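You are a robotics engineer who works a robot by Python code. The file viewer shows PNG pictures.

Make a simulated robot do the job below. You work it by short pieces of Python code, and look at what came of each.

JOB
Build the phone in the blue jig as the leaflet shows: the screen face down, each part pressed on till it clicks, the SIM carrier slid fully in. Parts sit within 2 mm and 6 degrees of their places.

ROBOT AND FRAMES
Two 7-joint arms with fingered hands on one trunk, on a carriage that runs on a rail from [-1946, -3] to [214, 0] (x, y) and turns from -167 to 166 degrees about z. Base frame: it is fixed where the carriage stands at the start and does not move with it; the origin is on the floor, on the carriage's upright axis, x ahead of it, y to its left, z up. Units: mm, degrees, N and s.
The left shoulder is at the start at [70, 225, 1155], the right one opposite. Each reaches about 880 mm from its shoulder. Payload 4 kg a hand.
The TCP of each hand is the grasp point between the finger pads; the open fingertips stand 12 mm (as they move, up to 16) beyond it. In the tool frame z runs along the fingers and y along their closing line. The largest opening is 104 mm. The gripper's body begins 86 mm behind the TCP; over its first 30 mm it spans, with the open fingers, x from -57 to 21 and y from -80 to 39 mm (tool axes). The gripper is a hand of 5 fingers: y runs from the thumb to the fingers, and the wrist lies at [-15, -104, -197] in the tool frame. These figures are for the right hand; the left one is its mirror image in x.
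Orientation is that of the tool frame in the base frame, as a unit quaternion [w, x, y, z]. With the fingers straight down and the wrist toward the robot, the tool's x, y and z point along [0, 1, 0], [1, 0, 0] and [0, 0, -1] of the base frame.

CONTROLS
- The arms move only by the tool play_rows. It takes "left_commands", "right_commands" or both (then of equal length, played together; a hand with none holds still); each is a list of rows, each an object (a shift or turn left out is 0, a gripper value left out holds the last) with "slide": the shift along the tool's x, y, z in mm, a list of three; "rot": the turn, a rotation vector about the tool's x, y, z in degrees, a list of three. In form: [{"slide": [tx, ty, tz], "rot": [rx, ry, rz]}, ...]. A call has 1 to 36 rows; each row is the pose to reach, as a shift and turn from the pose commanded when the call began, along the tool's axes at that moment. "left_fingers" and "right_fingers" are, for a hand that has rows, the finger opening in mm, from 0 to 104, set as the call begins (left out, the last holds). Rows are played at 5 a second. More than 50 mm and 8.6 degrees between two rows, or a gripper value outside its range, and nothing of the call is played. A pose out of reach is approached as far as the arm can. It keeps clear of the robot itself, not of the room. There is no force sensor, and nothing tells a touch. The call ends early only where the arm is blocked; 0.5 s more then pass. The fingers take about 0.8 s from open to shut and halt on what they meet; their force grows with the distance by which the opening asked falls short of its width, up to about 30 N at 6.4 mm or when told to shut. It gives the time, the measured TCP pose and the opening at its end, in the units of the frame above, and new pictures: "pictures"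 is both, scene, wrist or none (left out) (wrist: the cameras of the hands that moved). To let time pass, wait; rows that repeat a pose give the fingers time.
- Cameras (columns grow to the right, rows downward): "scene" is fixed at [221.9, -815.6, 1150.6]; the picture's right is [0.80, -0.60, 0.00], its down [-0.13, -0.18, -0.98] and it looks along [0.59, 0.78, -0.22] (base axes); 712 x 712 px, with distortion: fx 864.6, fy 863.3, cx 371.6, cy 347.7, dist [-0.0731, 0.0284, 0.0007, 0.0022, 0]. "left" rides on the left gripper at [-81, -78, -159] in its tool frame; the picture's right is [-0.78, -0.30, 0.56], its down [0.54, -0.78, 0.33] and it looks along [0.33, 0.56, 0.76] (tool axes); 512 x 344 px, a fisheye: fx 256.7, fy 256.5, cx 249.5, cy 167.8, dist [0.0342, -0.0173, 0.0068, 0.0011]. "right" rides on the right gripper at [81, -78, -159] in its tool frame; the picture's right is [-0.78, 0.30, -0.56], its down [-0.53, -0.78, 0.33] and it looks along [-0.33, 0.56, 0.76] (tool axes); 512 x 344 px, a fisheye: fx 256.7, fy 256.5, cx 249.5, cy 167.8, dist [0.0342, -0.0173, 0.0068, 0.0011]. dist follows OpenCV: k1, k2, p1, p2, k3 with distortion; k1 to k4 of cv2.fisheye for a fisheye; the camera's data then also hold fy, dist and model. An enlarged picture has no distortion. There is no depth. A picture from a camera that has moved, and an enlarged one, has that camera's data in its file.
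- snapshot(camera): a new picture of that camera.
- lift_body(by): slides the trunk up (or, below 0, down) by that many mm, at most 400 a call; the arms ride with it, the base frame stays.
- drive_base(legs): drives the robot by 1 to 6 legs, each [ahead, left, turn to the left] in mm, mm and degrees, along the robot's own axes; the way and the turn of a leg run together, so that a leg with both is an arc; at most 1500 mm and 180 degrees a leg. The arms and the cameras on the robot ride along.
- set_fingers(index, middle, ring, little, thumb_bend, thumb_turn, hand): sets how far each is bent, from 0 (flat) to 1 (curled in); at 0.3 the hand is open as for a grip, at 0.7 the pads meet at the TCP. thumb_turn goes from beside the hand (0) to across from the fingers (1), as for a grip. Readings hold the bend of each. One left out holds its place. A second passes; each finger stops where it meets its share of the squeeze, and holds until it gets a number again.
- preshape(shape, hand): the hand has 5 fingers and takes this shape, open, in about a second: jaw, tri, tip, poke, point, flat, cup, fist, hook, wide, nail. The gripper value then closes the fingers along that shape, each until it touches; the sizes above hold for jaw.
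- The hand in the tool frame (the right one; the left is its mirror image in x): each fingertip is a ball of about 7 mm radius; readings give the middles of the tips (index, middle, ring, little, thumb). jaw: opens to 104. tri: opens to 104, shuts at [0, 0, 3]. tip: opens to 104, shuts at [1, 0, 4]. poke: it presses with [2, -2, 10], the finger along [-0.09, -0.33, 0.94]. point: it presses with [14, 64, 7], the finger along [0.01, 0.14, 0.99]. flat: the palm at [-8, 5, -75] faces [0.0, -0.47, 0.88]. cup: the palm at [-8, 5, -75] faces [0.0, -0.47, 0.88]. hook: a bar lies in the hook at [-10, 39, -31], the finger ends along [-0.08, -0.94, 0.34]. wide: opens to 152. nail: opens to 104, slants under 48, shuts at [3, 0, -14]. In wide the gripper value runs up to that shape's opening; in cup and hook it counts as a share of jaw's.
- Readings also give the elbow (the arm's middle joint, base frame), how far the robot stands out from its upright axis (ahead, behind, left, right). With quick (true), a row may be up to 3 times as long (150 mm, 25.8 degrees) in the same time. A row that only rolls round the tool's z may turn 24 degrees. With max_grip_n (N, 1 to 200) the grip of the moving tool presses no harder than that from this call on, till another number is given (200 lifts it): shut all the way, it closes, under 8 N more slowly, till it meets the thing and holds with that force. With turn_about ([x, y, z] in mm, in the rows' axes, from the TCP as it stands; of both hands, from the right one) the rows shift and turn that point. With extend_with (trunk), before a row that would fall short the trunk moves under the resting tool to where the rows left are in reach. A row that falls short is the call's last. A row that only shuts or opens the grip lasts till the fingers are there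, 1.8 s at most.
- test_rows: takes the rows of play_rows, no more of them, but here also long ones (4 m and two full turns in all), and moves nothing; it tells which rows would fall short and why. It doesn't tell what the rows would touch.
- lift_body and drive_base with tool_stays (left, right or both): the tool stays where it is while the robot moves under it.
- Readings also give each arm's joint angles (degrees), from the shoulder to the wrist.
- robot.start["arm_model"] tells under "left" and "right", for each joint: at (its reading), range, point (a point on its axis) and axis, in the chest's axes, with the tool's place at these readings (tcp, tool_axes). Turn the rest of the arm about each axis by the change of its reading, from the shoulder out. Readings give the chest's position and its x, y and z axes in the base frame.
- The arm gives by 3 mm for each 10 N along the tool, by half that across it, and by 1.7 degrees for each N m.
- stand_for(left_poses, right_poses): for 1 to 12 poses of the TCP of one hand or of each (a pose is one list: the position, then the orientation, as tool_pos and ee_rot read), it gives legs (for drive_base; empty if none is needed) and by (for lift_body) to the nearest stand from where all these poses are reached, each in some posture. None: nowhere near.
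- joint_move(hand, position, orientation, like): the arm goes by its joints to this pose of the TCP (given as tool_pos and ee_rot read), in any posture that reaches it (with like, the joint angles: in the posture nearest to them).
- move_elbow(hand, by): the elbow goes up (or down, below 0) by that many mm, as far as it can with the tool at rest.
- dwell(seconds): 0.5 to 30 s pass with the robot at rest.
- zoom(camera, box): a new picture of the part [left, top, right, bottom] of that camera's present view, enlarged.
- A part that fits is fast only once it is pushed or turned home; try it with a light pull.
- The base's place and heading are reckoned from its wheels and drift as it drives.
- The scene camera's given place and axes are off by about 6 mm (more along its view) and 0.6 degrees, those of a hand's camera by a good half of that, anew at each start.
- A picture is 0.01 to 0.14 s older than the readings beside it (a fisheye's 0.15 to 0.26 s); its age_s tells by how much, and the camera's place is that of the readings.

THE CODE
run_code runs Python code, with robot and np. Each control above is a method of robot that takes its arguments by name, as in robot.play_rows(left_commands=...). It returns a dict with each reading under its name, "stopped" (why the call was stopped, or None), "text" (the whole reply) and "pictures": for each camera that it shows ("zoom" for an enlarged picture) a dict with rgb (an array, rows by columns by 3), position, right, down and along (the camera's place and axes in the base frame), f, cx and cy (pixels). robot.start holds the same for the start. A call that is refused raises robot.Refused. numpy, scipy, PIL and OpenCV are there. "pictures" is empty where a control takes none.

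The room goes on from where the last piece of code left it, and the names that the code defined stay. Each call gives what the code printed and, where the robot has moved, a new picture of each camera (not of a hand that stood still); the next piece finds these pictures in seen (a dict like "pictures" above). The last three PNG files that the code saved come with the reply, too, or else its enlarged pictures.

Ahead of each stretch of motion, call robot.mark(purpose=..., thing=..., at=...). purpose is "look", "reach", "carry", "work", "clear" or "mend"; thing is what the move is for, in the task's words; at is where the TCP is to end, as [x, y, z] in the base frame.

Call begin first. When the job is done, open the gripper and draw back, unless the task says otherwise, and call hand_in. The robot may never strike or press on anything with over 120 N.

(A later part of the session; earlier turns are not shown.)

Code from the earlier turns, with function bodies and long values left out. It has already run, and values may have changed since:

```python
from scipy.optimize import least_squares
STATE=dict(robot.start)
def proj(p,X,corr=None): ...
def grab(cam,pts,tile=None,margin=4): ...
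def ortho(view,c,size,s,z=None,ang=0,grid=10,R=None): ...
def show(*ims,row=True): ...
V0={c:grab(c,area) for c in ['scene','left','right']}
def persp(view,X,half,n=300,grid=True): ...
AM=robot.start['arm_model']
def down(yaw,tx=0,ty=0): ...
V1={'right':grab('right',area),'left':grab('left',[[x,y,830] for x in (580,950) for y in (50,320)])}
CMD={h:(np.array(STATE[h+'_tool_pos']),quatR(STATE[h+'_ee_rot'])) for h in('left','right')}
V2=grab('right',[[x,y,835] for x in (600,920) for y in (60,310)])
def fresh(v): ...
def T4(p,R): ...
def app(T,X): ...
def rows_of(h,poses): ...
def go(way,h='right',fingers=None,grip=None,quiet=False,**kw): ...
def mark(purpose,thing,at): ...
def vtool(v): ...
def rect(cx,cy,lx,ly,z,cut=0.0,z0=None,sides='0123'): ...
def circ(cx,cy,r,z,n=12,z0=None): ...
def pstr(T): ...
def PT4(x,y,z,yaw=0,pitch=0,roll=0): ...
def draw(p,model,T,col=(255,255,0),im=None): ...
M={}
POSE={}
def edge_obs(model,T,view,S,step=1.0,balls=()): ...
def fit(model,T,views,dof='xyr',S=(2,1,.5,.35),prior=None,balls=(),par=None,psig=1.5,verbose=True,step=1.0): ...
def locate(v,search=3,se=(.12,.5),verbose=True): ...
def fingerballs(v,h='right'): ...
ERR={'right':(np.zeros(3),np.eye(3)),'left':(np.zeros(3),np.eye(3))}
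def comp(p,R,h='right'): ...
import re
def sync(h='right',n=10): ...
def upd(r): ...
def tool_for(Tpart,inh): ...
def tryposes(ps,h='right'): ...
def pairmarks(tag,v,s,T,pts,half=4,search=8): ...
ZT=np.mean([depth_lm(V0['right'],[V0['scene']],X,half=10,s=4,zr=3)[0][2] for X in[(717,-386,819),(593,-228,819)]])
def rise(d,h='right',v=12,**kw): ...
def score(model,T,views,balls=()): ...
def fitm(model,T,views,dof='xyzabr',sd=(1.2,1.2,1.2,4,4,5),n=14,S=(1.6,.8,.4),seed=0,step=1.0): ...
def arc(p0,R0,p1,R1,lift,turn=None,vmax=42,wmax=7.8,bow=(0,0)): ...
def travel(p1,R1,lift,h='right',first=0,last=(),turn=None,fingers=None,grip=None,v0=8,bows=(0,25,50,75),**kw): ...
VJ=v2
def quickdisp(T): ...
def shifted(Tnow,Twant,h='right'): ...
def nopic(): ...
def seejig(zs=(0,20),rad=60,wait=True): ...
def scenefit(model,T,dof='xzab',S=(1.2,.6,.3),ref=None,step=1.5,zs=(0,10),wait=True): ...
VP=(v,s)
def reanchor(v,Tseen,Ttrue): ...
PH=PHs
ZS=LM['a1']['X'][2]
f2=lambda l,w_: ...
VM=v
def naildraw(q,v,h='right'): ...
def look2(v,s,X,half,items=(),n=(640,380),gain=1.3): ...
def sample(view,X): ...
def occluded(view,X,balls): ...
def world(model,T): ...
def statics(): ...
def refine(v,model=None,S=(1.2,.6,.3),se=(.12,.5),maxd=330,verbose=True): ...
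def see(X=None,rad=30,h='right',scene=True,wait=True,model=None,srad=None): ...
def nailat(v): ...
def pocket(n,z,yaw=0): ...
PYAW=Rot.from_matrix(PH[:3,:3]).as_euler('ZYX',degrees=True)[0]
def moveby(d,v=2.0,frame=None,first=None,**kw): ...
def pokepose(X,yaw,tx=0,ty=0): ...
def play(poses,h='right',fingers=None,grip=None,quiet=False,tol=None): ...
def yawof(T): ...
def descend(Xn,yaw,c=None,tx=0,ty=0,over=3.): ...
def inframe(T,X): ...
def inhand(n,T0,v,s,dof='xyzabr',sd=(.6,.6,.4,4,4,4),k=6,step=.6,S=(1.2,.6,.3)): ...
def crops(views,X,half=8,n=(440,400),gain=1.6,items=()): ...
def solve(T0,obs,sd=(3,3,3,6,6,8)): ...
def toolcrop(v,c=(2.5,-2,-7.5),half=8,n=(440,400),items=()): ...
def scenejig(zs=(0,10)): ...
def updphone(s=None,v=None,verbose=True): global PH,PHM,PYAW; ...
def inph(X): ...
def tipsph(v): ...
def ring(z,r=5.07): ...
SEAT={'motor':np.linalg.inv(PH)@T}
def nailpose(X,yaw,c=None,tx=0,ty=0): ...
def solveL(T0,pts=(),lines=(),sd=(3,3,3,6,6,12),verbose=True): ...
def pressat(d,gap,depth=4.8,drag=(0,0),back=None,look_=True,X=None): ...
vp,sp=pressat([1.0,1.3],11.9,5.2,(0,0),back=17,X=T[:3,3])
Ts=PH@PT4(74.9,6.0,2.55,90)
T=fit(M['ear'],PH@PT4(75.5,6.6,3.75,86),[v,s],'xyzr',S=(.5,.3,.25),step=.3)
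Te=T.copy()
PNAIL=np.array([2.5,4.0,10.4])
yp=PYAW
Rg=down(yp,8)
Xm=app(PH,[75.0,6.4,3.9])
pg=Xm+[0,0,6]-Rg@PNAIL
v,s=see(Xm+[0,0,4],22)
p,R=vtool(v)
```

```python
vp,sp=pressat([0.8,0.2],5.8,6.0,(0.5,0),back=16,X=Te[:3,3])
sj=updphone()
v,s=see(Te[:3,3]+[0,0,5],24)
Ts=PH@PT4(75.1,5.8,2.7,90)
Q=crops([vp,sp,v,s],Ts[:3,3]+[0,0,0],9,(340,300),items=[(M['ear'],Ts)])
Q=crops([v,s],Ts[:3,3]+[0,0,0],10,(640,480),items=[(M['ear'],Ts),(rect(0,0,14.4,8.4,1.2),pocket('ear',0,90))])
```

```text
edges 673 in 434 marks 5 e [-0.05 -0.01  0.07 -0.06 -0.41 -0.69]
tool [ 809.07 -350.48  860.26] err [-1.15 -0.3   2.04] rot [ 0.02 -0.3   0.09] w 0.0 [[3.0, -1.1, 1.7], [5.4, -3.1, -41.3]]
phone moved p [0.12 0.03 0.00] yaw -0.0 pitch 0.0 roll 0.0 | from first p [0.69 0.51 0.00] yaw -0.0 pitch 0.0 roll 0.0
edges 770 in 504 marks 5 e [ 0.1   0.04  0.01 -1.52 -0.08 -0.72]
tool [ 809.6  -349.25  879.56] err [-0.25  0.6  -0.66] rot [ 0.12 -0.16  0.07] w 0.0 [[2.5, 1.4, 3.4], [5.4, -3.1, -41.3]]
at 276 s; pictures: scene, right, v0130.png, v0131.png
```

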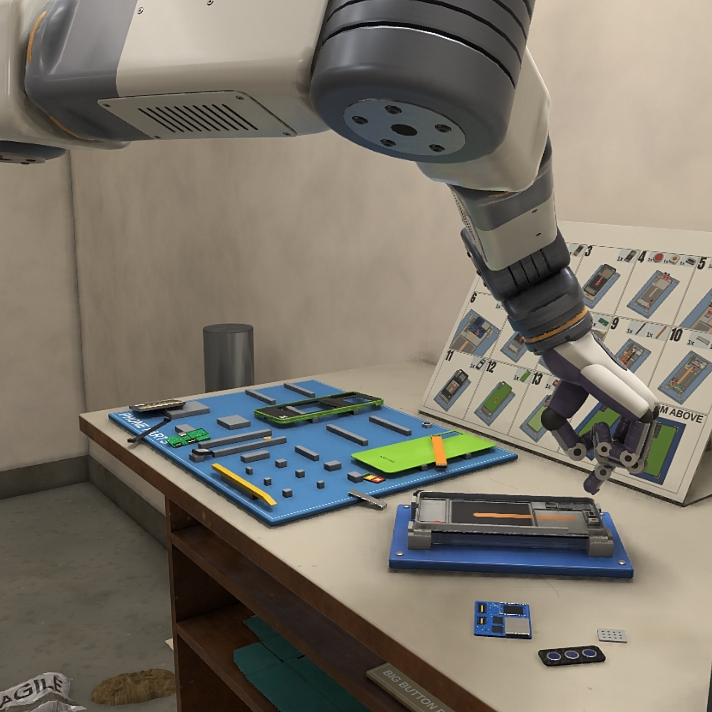

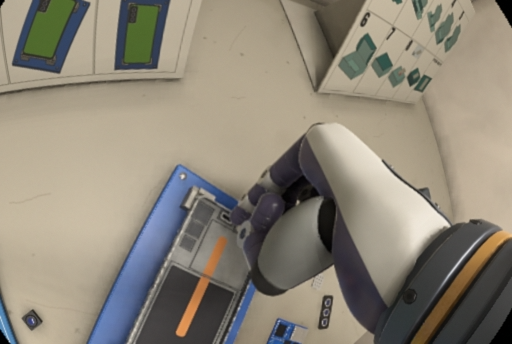

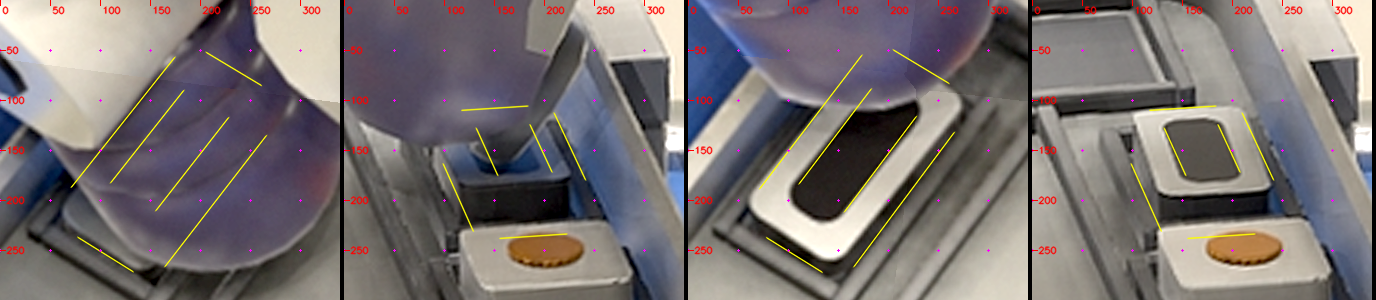

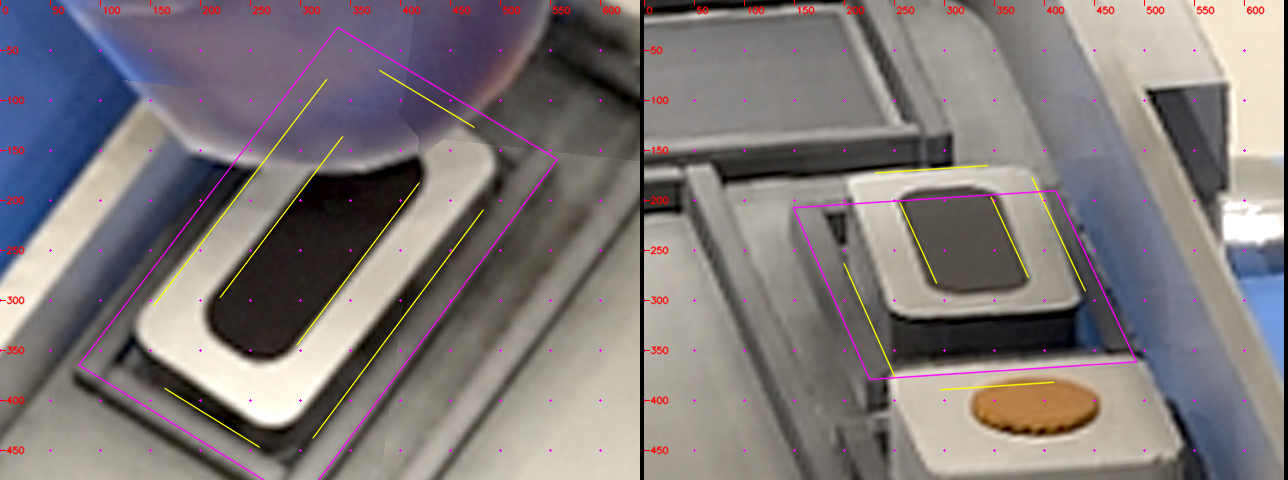

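```python
SEAT['ear']=np.linalg.inv(PH)@Ts
Xg=np.array([714,62,830.]);Xs=np.array([910,-4.5,831.]);Xk=np.array([763,-169,823.])
sc=fresh(grab('scene',[X+[a,b,c] for X in(Xg,Xs,Xk) for a in(-12,12) for b in(-12,12) for c in(-5,8)]))
def rowof(vs,X,half=11,n=(270,250)):
    out=[]
    for w_ in vs:
        a=persp(w_,X,half,n)['rgb'];out.append((255*(a/255.)**.75).astype(np.uint8))
    return np.hstack(out)
show(rowof([sc,V1['right'],V1['left'],V2,VM],Xg),rowof([sc,V1['right'],V1['left'],V2,VM],Xs),rowof([sc,V1['right'],V0['right'],VP[0],VJ],Xk),row=False)
```

```text
at 276 s; pictures: v0132.png
```

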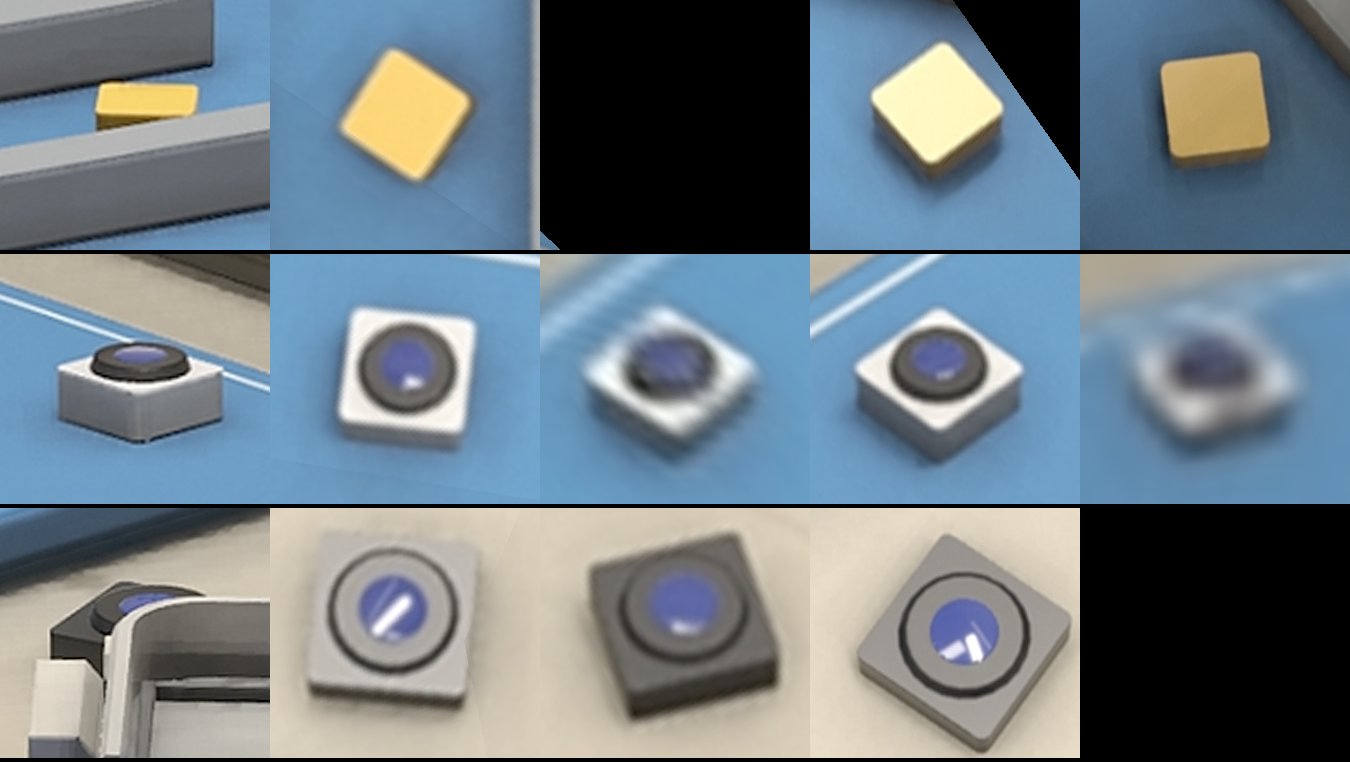

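```python
def cammodel(a,h,r,hl,rg): return rect(0,0,a,a,0,cut=.9,z0=-h)+circ(0,0,rg,hl,12)+circ(0,0,r,hl*.1,16)
def boxmodel(a,h): return rect(0,0,a,a,0,cut=.9,z0=-h)
best=[]
for yy in range(0,90,10):
    T,pp=fit(boxmodel,PT4(714,62,831.5,yy),[V1['right'],V2,VM,sc],'xyzr',par=[8,3],verbose=False,step=.5,psig=.7,S=(2,1,.5,.3))
    best.append((score(boxmodel(*pp),T,[V1['right'],V2,VM,sc]),T,pp))
best.sort(key=lambda b:-b[0]);Tg,pg_=best[0][1:];print([round(b[0]) for b in best],pstr(Tg),pg_)
Ts_,ps_=fit(cammodel,PT4(910.3,-4.6,831.6,0),[V1['right'],V2,sc],'xyzr',par=[10,4.2,4.0,1.0,2.2],step=.5,psig=.5,S=(1,.6,.4,.3))
best=[]
for yy in range(0,90,15):
    T,pp=fit(cammodel,PT4(763.5,-169,824,yy),[V1['right'],V0['right'],VP[0]],'xyzr',par=[13,4.6,5.2,1.0,2.8],verbose=False,step=.5,psig=.5,S=(2,1,.5,.3))
    best.append((score(cammodel(*pp),T,[V1['right'],V0['right'],VP[0]]),T,pp))
best.sort(key=lambda b:-b[0]);Tk,pk_=best[0][1:];print([round(b[0]) for b in best],pstr(Tk),pk_)
def rowd(vs,X,items,half=11,n=(340,280)):
    out=[]
    for w_ in vs:
        q=persp(w_,X,half,n);q['rgb']=(255*(q['rgb']/255.)**.75).astype(np.uint8)
        for it,col in zip(items,[(255,0,0),(255,0,255),(0,255,0)]): draw(q,it[0],it[1],col)
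        out.append(q['rgb'])
    return np.hstack(out)
show(rowd([sc,V1['right'],V2,VM],Tg[:3,3],[(boxmodel(*pg_),Tg)]),rowd([sc,V1['right'],V2,V1['left']],Ts_[:3,3],[(cammodel(*ps_),Ts_)]),rowd([sc,V1['right'],V0['right'],VP[0]],Tk[:3,3],[(cammodel(*pk_),Tk)]),row=False)
```

```text
[53, 53, 52, 47, 46, 45, 35, 24, 20] p [714.64 61.43 833.08] yaw 57.2 pitch 0.0 roll 0.0 [7.99 3.9 ]
fit p [910.60 -4.51 831.76] yaw 3.4 pitch 0.0 roll 0.0 pts [136, 129, 133] in [115, 92, 118] med 0.05 [10.09  4.33  4.06  1.25  2.21]
[159, 159, 117, 102, 100, 99] p [764.48 -169.67 823.87] yaw 22.3 pitch 0.0 roll 0.0 [12.64  4.18  5.09  0.98  4.7 ]
at 276 s; pictures: v0133.png
```

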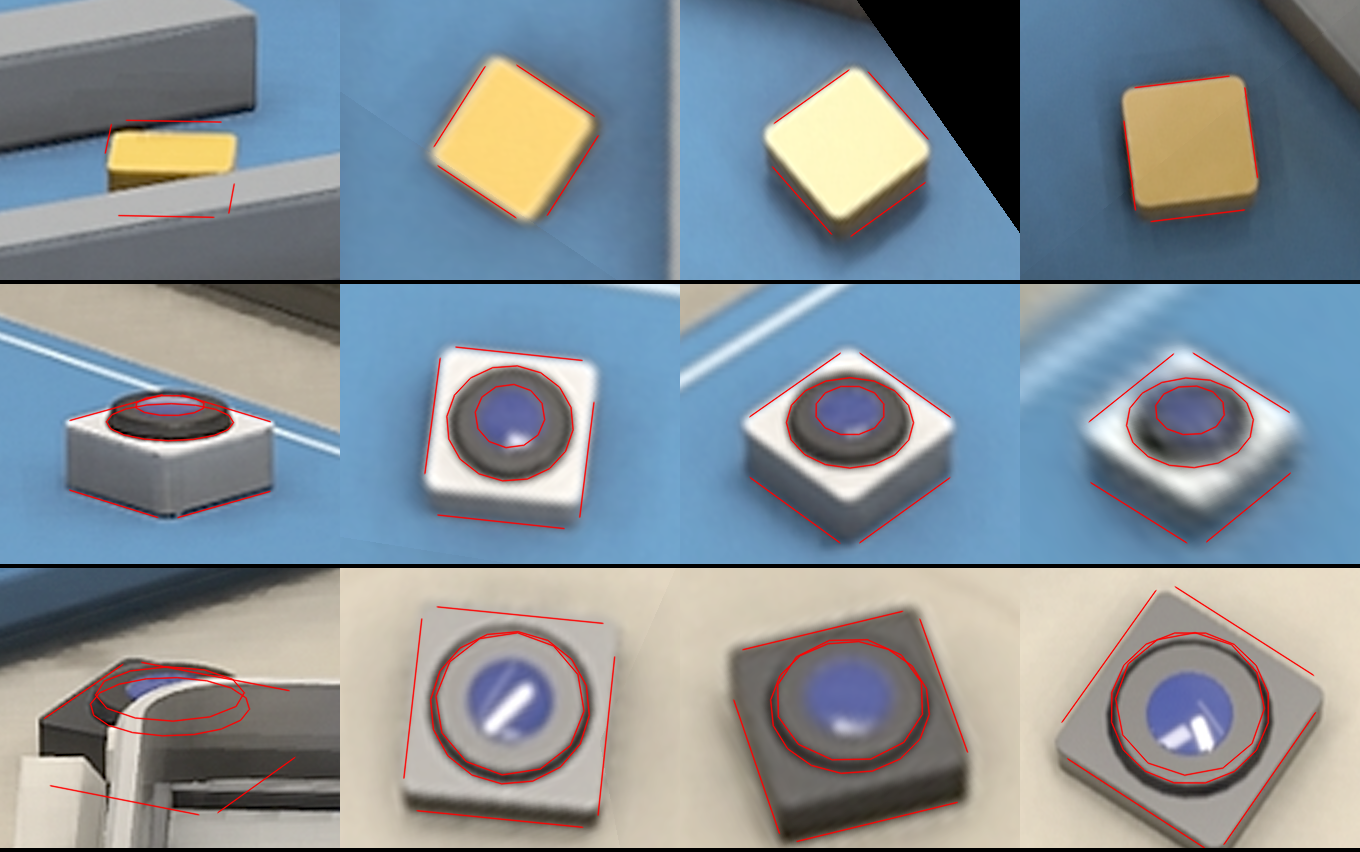

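```python
M['camS']=cammodel(10.05,4.4,4.05,1.25,2.2);M['camK']=cammodel(12.9,4.6,5.15,1.2,2.8);M['camG']=cammodel(8,4.0,3.2,1.2,1.75);M['camGb']=boxmodel(8,4.0)
POSE['camS']=Ts_;POSE['camK']=Tk
Tg=fit(M['camGb'],PT4(714.5,61.4,832.4,57.2),[V1['right'],V2,VM,sc],'xyzr',S=(.4,.3),step=.5);POSE['camGb']=Tg
yg=167;Xn=np.r_[Tg[:2,3],830.7];pg,Rg=nailpose(Xn,yg,ty=26)
p,R=CMD['right']
ps=arc(p,R,pg+[0,0,14],Rg,925,turn=yg-PYAW);print(len(ps),tryposes(ps))
ps=arc(p,R,pg+[0,0,14],Rg,925,turn=yg-PYAW-360);print(len(ps),tryposes(ps))
print(STATE['right_joint angles'])
print([j['range'] for j in robot.start['arm_model']['right']['joints']] if 'joints' in robot.start['arm_model']['right'] else robot.start['arm_model']['right'].keys())
```

```text
fit p [714.74 61.37 832.68] yaw 57.4 pitch 0.0 roll 0.0 pts [46, 0, 48, 39] in [13, 0, 48, 19] med 0.07 
right hand would fall short: row 27, 28, 29, 30, 31 (row 27: joint 6, 7 at its end (1 is at the shoulder); short by 7.0 mm and 145.0 degrees; another posture of the arm reaches the last pose; with extend_with the robot looks for a place from which the rows are in reach)
31 False
right hand would fall short: row 9, 10, 11, 12, 13, 14, 15, 16, 17, 18, 19, 20, 21, 22, 23 (row 9: joint 7 at its end (1 is at the shoulder); short by 7.0 mm and 3.0 degrees; another posture of the arm reaches the last pose; with extend_with the robot looks for a place from which the rows are in reach)
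23 False
[83.0, 102.9, -106.7, 110.9, 51.0, -65.9, 93.8]
dict_keys(['at', 'range', 'point', 'axis', 'slides', 'tcp', 'tool_axes'])
at 276 s; pictures: scene
```

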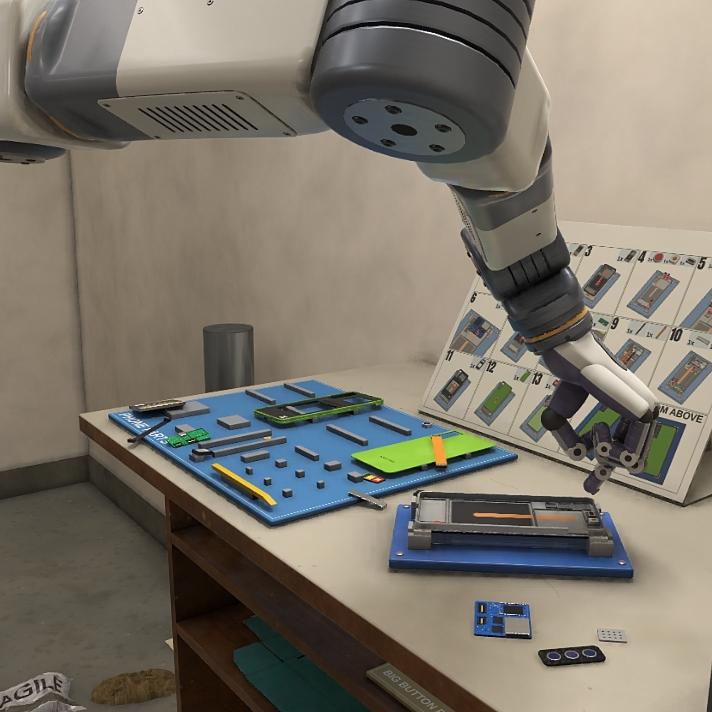

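```python
print(AM['right']['range'])
def reach(path,h='right'):
    t=robot.test_rows(**{h+'_commands':rows_of(h,path)})['text'].split('\n')[0]
    if 'every row is in reach' in t: return 'ok'
    m=re.search(r'row (\d+): (.*?)(\(1 is|;)',t);return 'r%s %s'%(m.group(1),m.group(2)) if m else t[:80]
import itertools
p,R=CMD['right']
for yw_ in(-30,-13,0,45,90,135,150,167,180):
    out=[]
    for ty in(-55,-26,0,26,40):
        pg,Rg=nailpose(Xn,yw_,ty=ty)
        ps=arc(p,R,pg+[0,0,14],Rg,925,turn=yw_-PYAW)+[(pg,Rg)]
        out.append('%d: %s/%d'%(ty,reach(ps[:36]),len(ps)))
    print(yw_,out)
```

```text
[[-66.0, 170.0], [-23.0, 147.0], [-147.0, 147.0], [2.0, 144.0], [-164.0, 164.0], [-115.0, 115.0], [-172.0, 172.0]]
-30 ['-55: ok/13', '-26: ok/14', '0: ok/14', '26: ok/14', '40: ok/14']
-13 ['-55: ok/13', '-26: ok/14', '0: ok/14', '26: ok/14', '40: ok/14']
0 ['-55: ok/13', '-26: ok/14', '0: ok/14', '26: ok/14', '40: ok/14']
45 ['-55: ok/18', '-26: ok/16', '0: ok/15', '26: ok/16', '40: ok/17']
90 ['-55: ok/24', '-26: ok/22', '0: ok/21', '26: ok/22', '40: ok/23']
135 ["-55: r29 the arm would meet the robot's body/30", '-26: ok/28', '0: ok/26', '26: ok/28', '40: ok/29']
150 ['-55: r27 joint 6, 7 at its end /31', '-26: r27 joint 6, 7 at its end /30', '0: r25 joint 6, 7 at its end /28', '26: r27 joint 6, 7 at its end /30', '40: r28 joint 6, 7 at its end /31']
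167 ['-55: r28 joint 5, 7 at its end /34', '-26: r26 joint 6, 7 at its end /32', '0: r26 joint 6, 7 at its end /31', '26: r27 joint 6, 7 at its end /32', '40: r28 joint 6, 7 at its end /33']
180 ['-55: r27 joint 5, 7 at its end /35', '-26: r27 joint 6, 7 at its end /34', '0: r25 joint 6, 7 at its end /32', '26: r27 joint 6, 7 at its end /34', '40: r27 joint 6, 7 at its end /34']
at 276 s; pictures: scene
```

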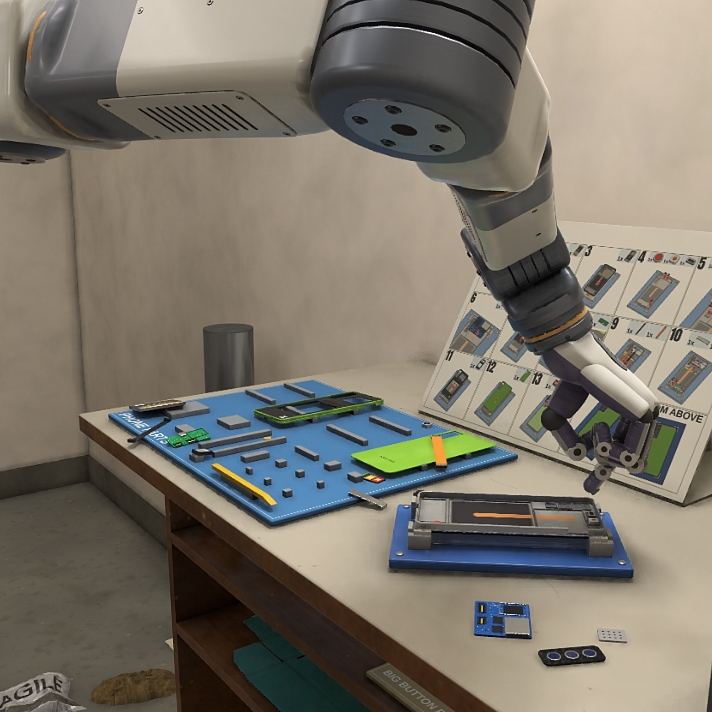

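```python
sraw=sc['raw']
def backproj(q,uv,z):
    f=lambda x:proj(q,np.array([x[0],x[1],z]))-uv
    return least_squares(f,[650,-200.]).x
for uv in([80,418],[175,490],[300,585],[470,712]): print(uv,backproj(sraw,np.array(uv,float),ZT))
yg=-10;Xn=np.r_[Tg[:2,3],830.9];pg,Rg=nailpose(Xn,yg,ty=13)
p,R=CMD['right'];ps1=arc(p,R,pg+[0,0,14],Rg,915)+[(pg,Rg)];print(len(ps1),reach(ps1))
def thin(ps,n=36): return ps if len(ps)<=n else [ps[i] for i in np.linspace(0,len(ps)-1,n).astype(int)]
Xb=app(PH,[-16,0,6])
for yb in(60,75,90):
  for tb in(-66,-70,-76):
    pb,Rb=nailpose(Xb,yb,ty=tb)
    ps2=arc(pg+[0,0,14],Rg,pb+[0,0,15],Rb,900,vmax=32)+[(pb,Rb)]
    pn,Rn=nailpose(Xb,yb+90)
    ps3=arc(pb+[0,0,10],Rb,pn,Rn,880)
    print(yb,tb,len(ps2),reach(thin(ps1[::2]+ps2)),len(ps3),reach(thin(ps1[::3]+ps2[::2]+ps3)),'cam',(pb+Rb@[86,-86,-170]).round(),'wrist',(pb+Rb@[-15,-104,-197]).round())
```

```text
[80, 418] [569.26 319.9 ]
[175, 490] [565.71  -2.55]
[300, 585] [ 561.55 -259.28]
[470, 712] [ 558.24 -466.64]
13 ok
60 -66 18 ok 18 r30 joint 1, 2, 7 at its end  cam [ 539. -276.  845.] wrist [ 544. -300.  948.]
60 -70 18 ok 18 r30 joint 1, 2, 7 at its end  cam [ 540. -277.  832.] wrist [ 539. -297.  936.]
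60 -76 19 ok 18 r31 joint 1, 2, 7 at its end  cam [ 543. -279.  813.] wrist [ 532. -293.  918.]
75 -66 19 ok 18 r28 joint 7 at its end  cam [ 541. -329.  845.] wrist [ 552. -351.  948.]
75 -70 19 ok 18 r28 joint 5, 7 at its end  cam [ 542. -329.  832.] wrist [ 547. -349.  936.]
75 -76 20 ok 18 r28 joint 5, 7 at its end  cam [ 546. -330.  813.] wrist [ 539. -347.  918.]
90 -66 21 ok 18 r26 joint 5, 7 at its end  cam [ 557. -379.  845.] wrist [ 574. -397.  948.]
90 -70 21 ok 18 r26 joint 5, 7 at its end  cam [ 558. -379.  832.] wrist [ 567. -397.  936.]
90 -76 22 ok 18 r26 joint 5, 7 at its end  cam [ 562. -379.  813.] wrist [ 560. -397.  918.]
at 276 s; pictures: scene
```

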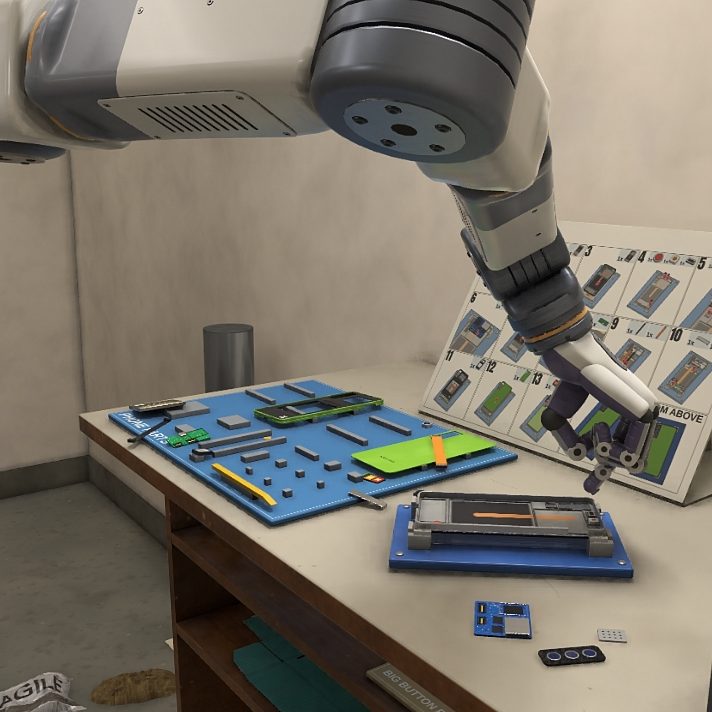

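```python
Xb=np.array([718,146,ZS+6.0])
for yb in(60,75,90):
  for tb in(-72,):
    pb,Rb=nailpose(Xb,yb,ty=tb)
    ps2=arc(pg+[0,0,14],Rg,pb+[0,0,12],Rb,875,vmax=32)+[(pb,Rb)]
    pn,Rn=nailpose(Xb,yb-90)
    ps3=arc(pb+[0,0,10],Rb,pn,Rn,860)
    print(yb,tb,len(ps2),reach(thin(ps1[::2]+ps2)),len(ps3),reach(thin(ps1[::3]+ps2[::2]+ps3)),'cam',(pb+Rb@[86,-86,-170]).round(),'wrist',(pb+Rb@[-15,-104,-197]).round())
show(ortho(V2,[680,150,0],(300,230),3.4,z=834.25,grid=20))
```

```text
60 -72 18 ok 18 ok cam [519. 163. 812.] wrist [514. 144. 916.]
75 -72 19 ok 18 ok cam [521. 110. 812.] wrist [522.  92. 916.]
90 -72 21 ok 18 ok cam [537.  61. 812.] wrist [543.  43. 916.]
at 276 s; pictures: scene, v0134.png
```

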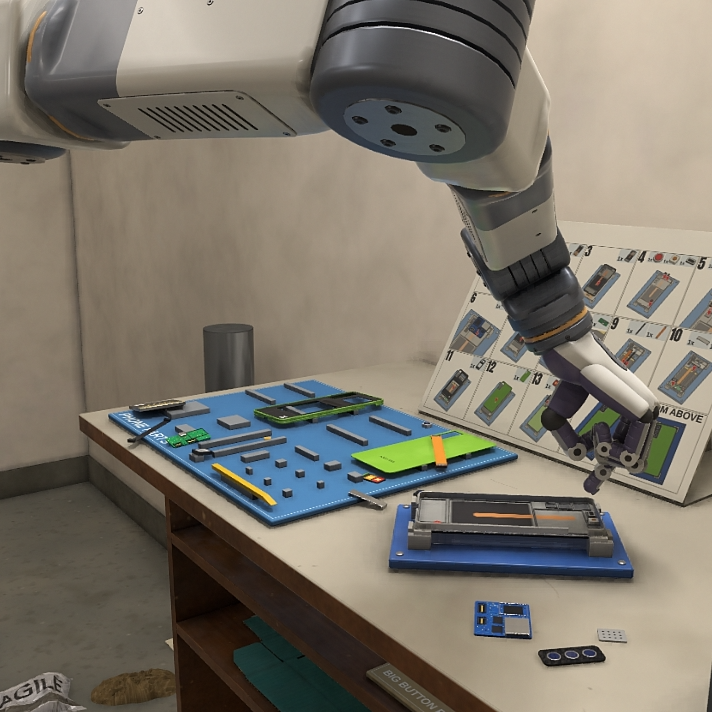

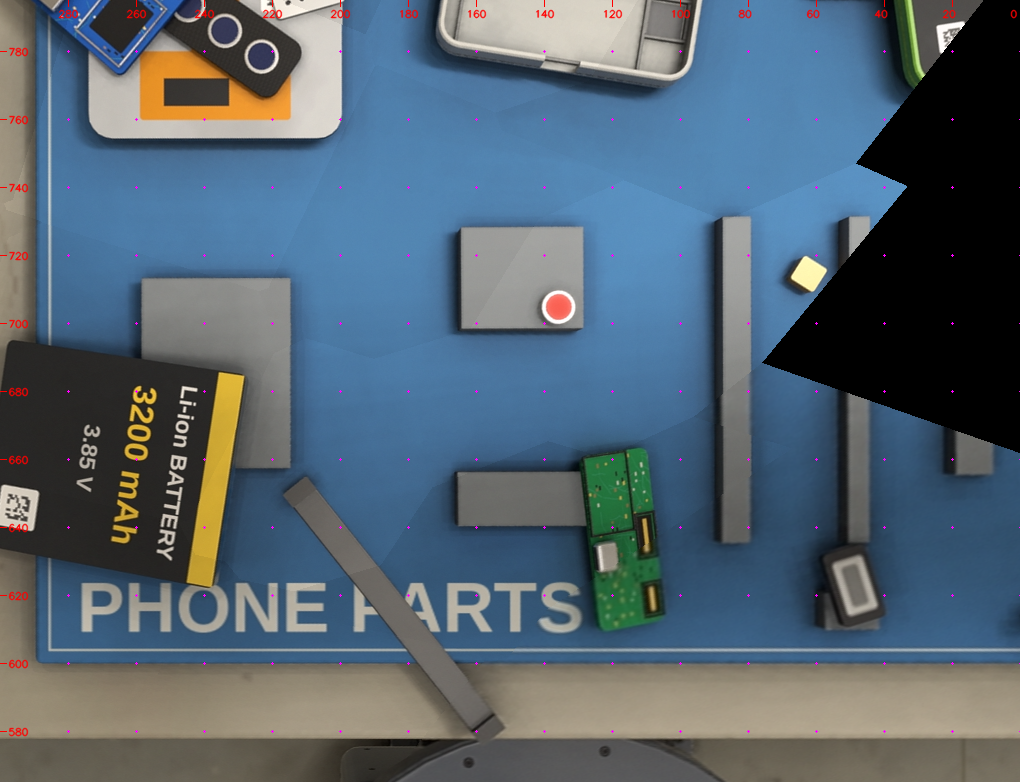

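```python
yg=-10;TYG=13;Xn=np.r_[Tg[:2,3],830.9];pg,Rg=nailpose(Xn,yg,ty=TYG)
mark('reach','gold camera',pg)
upd(robot.preshape(shape='nail',hand='right'))
ERR['right']=(np.array([-0.3,-0.3,-0.8]),np.eye(3))
travel(*comp(pg+[0,0,22],Rg),900,last=[comp(pg+[0,0,11],Rg)+(5,)],fingers=10)
v,s=see(Tg[:3,3],28)
T=fitm(M['camGb'],Tg,[v,s],'xyr',sd=(.5,.5,.5,0,0,4),n=4,step=.5,S=(.8,.4))
print(nailat(v))
look2(v,s,T[:3,3]+[0,0,5],24,[(M['camGb'],T)],n=(640,520))
```

```text
t 280.2 right at [715.5  60.6 835.4] err [ 0.08  0.24 -0.14] rot err [ 0.07  0.21 -0.51] w 11.0 tips [3.3, 12.4, -14.1] [2.1, -12.7, -14.4]
edges 859 in 729 marks 11 e [-0.01 -0.01  0.13 -0.65 -0.17 -1.16]
tool [714.72  61.12 833.83] err [-0.7   0.76 -1.72] rot [ 0.01  0.16 -0.26] w 11.0 [[3.3, 12.4, -14.1], [2.1, -12.7, -14.4]]
scores [18, 17, 17, 17]
fit p [714.10 60.33 832.68] yaw 58.0 pitch 0.0 roll 0.0 pts [14, 31] in [6, 29] med 0.04 
[714.37  62.43 840.99]
at 281 s; pictures: scene, right, v0135.png
```

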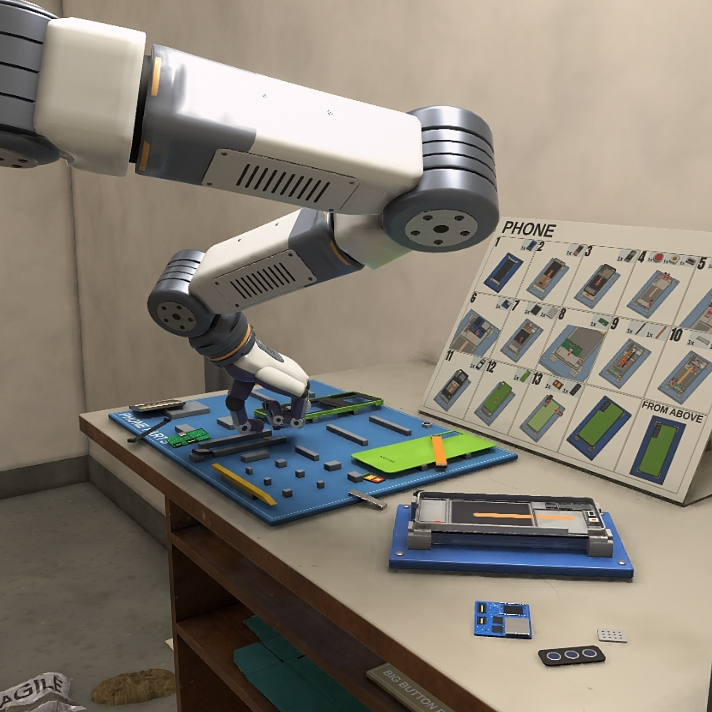

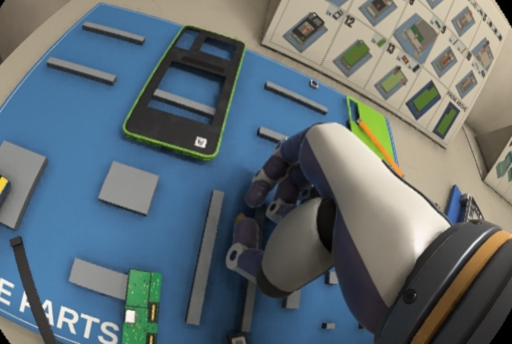

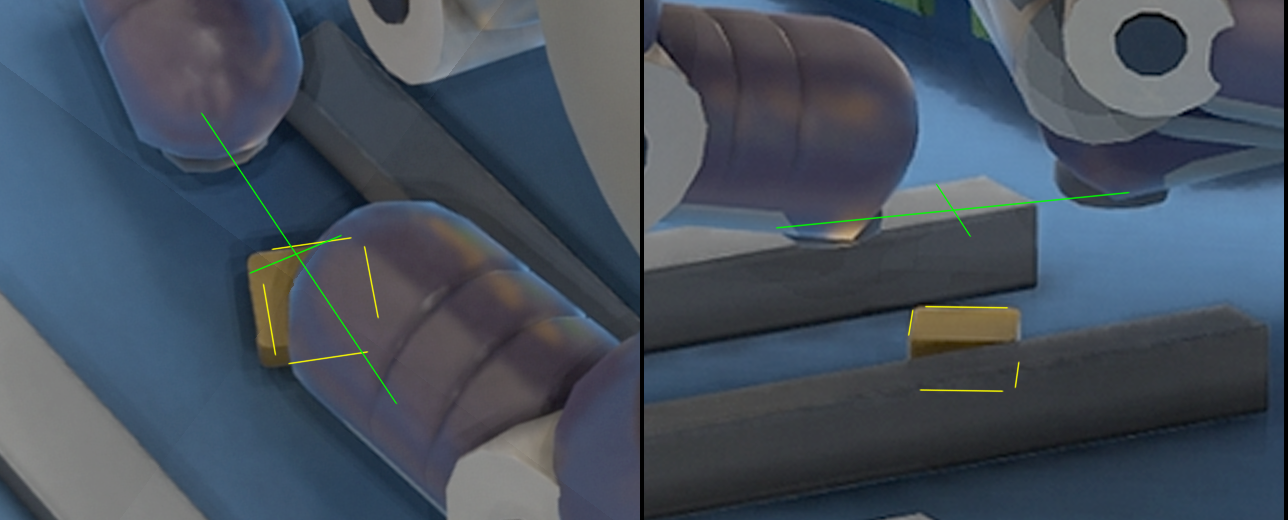

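```python
Xn=np.array([714.6,61.7,830.8])
descend(Xn,yg,ty=TYG)
v0_,s0_=see(Tg[:3,3],20);print(nailat(v0_))
look2(v0_,s0_,Tg[:3,3]+[0,0,2],15,[(M['camGb'],Tg)],n=(640,440))
```

```text
edges 854 in 717 marks 11 e [ 0.03  0.02  0.05 -0.36 -0.24 -0.17]
tool [714.59  60.   824.1 ] err [-1.09  0.37 -1.26] rot [ 0.01  0.3  -0.03] w 11.0 [[3.3, 12.4, -14.1], [2.1, -12.7, -14.4]]
[714.23  61.31 831.26]
at 282 s; pictures: scene, right, v0136.png
```

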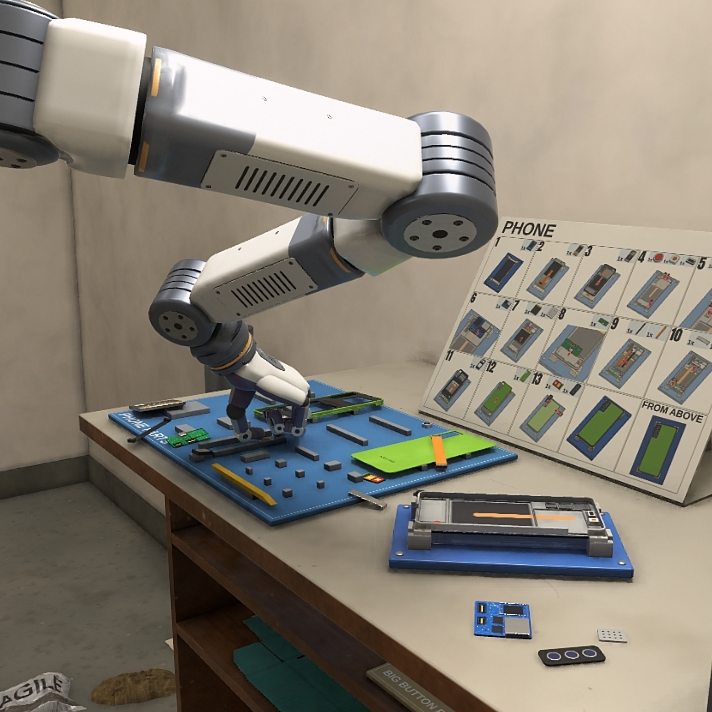

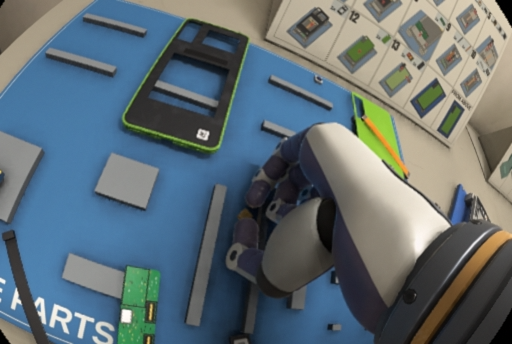

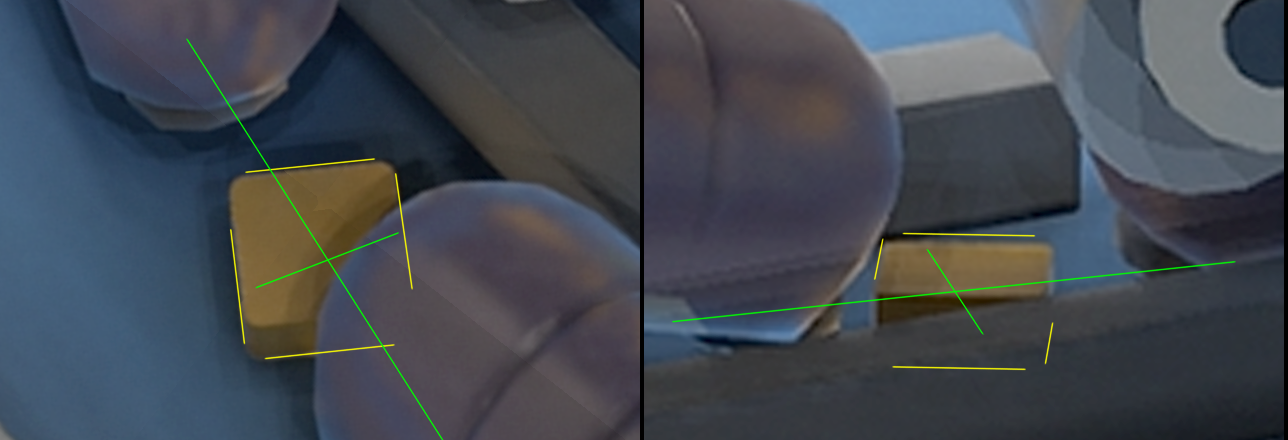

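```python
moveby([0.3,0,-0.6],v=1,frame=np.eye(3))
play([CMD['right']],fingers=0,grip=3,quiet=True)
v,s=see(Tg[:3,3],20);print(nailat(v))
Q=crops([v,s],Tg[:3,3],10,(640,480),items=[(M['camGb'],Tg)])
```

```text
edges 852 in 703 marks 10 e [ 0.02  0.06  0.03 -0.35 -0.77 -0.9 ]
tool [715.54  60.64 822.81] err [-0.44  1.01 -1.95] rot [ 0.01  0.31 -0.03] w 3.2 [[3.6, 9.0, -13.9], [2.2, -11.1, -14.4]]
[715.17  61.95 829.97]
at 285 s; pictures: scene, right, v0137.png
```

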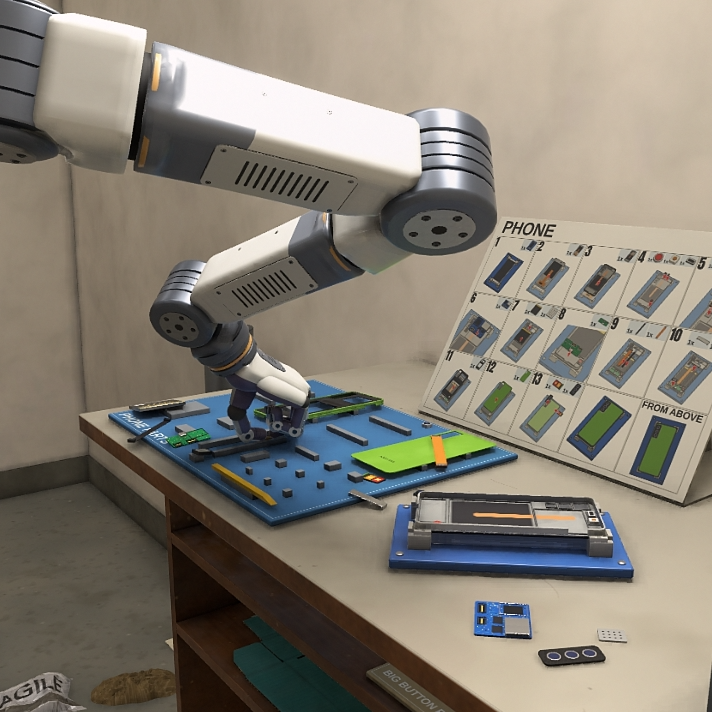

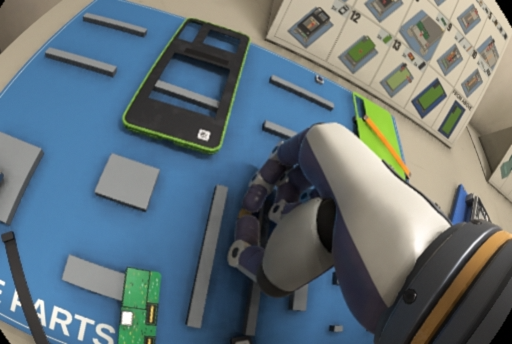

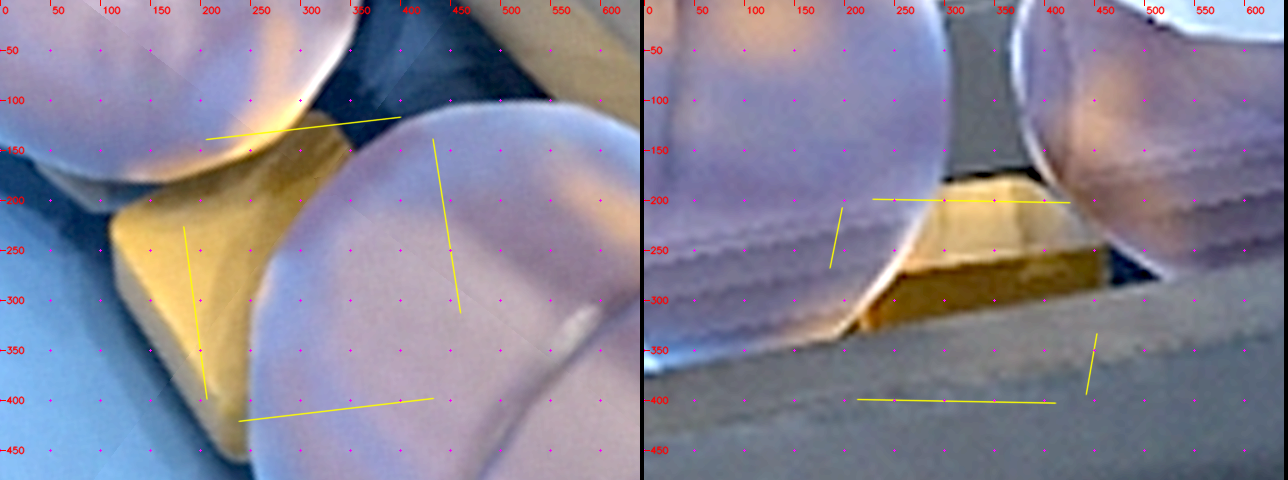

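```python
T0=PT4(715.3,63,832.4,-10)
a=4
T=solveL(T0,[],[(Q[0],(a,a,0),(-a,a,0),[(120,250),(215,400)]),(Q[0],(a,a,0),(a,-a,0),[(125,208),(300,115)]),(Q[0],(a,a,-4),(-a,a,-4),[(125,300),(215,445)]),(Q[0],(a,-a,0),(-a,-a,0),[(345,140)]),
 (Q[1],(a,-a,0),(-a,-a,0),[(270,268),(445,249)]),(Q[1],(a,a,0),(-a,a,0),[(300,184),(370,175)]),(Q[1],(a,-a,0),(a,-a,-4),[(460,265)])],sd=(2,2,.4,5,5,12))
INH=np.linalg.inv(T4(*vtool(v)))@T;print(pstr(INH))
Q=crops([v,s],Tg[:3,3],10,(640,480),items=[(M['camGb'],T)])
```

```text
solved p [714.96 62.90 832.73] yaw -10.2 pitch -0.8 roll -0.9 res [ 0.04  0.   -0.03 -0.12 -0.06 -0.05  0.03 -0.01 -0.07  0.01  0.03  0.15]
p [4.30 -0.98 -9.19] yaw 90.2 pitch 1.0 roll 166.1
at 285 s; pictures: v0138.png
```

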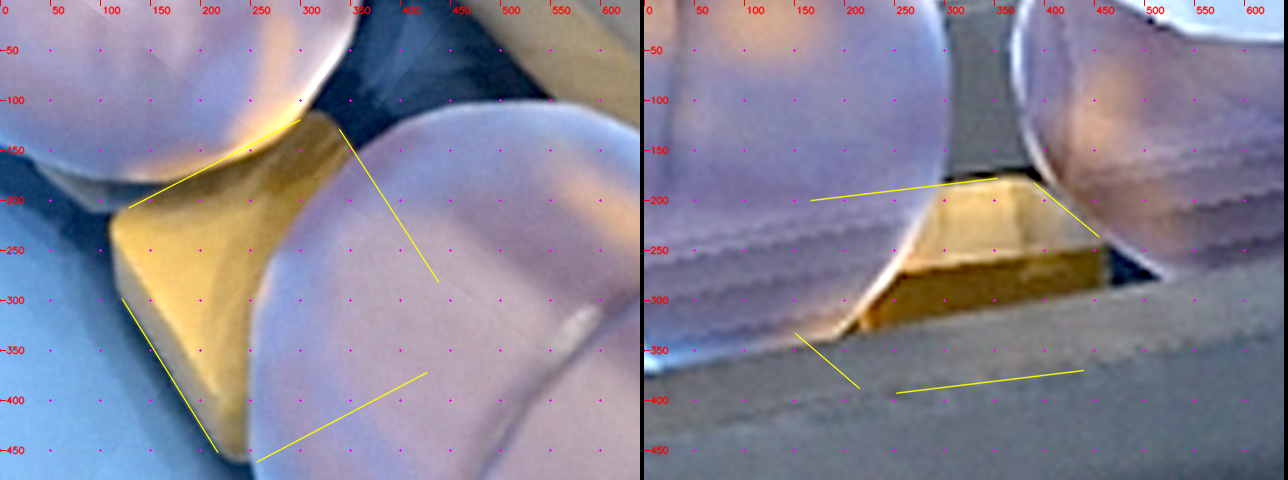

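```python
INH_g=INH.copy()
yb=65;TB=-72;Xb=np.array([717.5,144,ZS+6.0]);pb,Rb=nailpose(Xb,yb,ty=TB)
mark('carry','gold camera',pb)
travel(*comp(pb+[0,0,18],Rb),868,first=14,v0=5,last=[comp(pb+[0,0,8],Rb)+(4,)],vmax=32)
v,s=see(Xb+[0,0,5],26)
Tp=T4(*vtool(v))@INH;print(pstr(Tp),nailat(v))
look2(v,s,Xb+[0,0,3],22,[(M['camGb'],Tp)],n=(640,520))
a=grab('scene',[[x,y,z] for x in(540,740) for y in(60,200) for z in(810,900)]);fresh(a)
show(persp(a,np.array([640,140,855.]),130,(1200,620))['rgb'])
```

```text
t 289.8 right at [725.3 140.9 850.4] err [ 0.55  0.42 -0.38] rot err [-0.05 -0.01 -0.01] w 3.2 tips [3.6, 9.0, -13.9] [1.9, -10.6, -14.5]
edges 210 in 79 marks 5 e [-0.18 -0.12 -0.07 -0.39 -0.08 -0.46]
tool [726.01 139.7  850.3 ] err [ 1.25 -0.78 -0.48] rot [-0.1  -0.19 -0.07] w 3.2 [[3.6, 9.0, -13.9], [1.9, -10.6, -14.5]]
p [716.48 143.06 848.96] yaw 65.8 pitch -0.6 roll -86.4 [719.2  142.22 849.64]
at 290 s; pictures: scene, right, v0139.png, v0140.png
```

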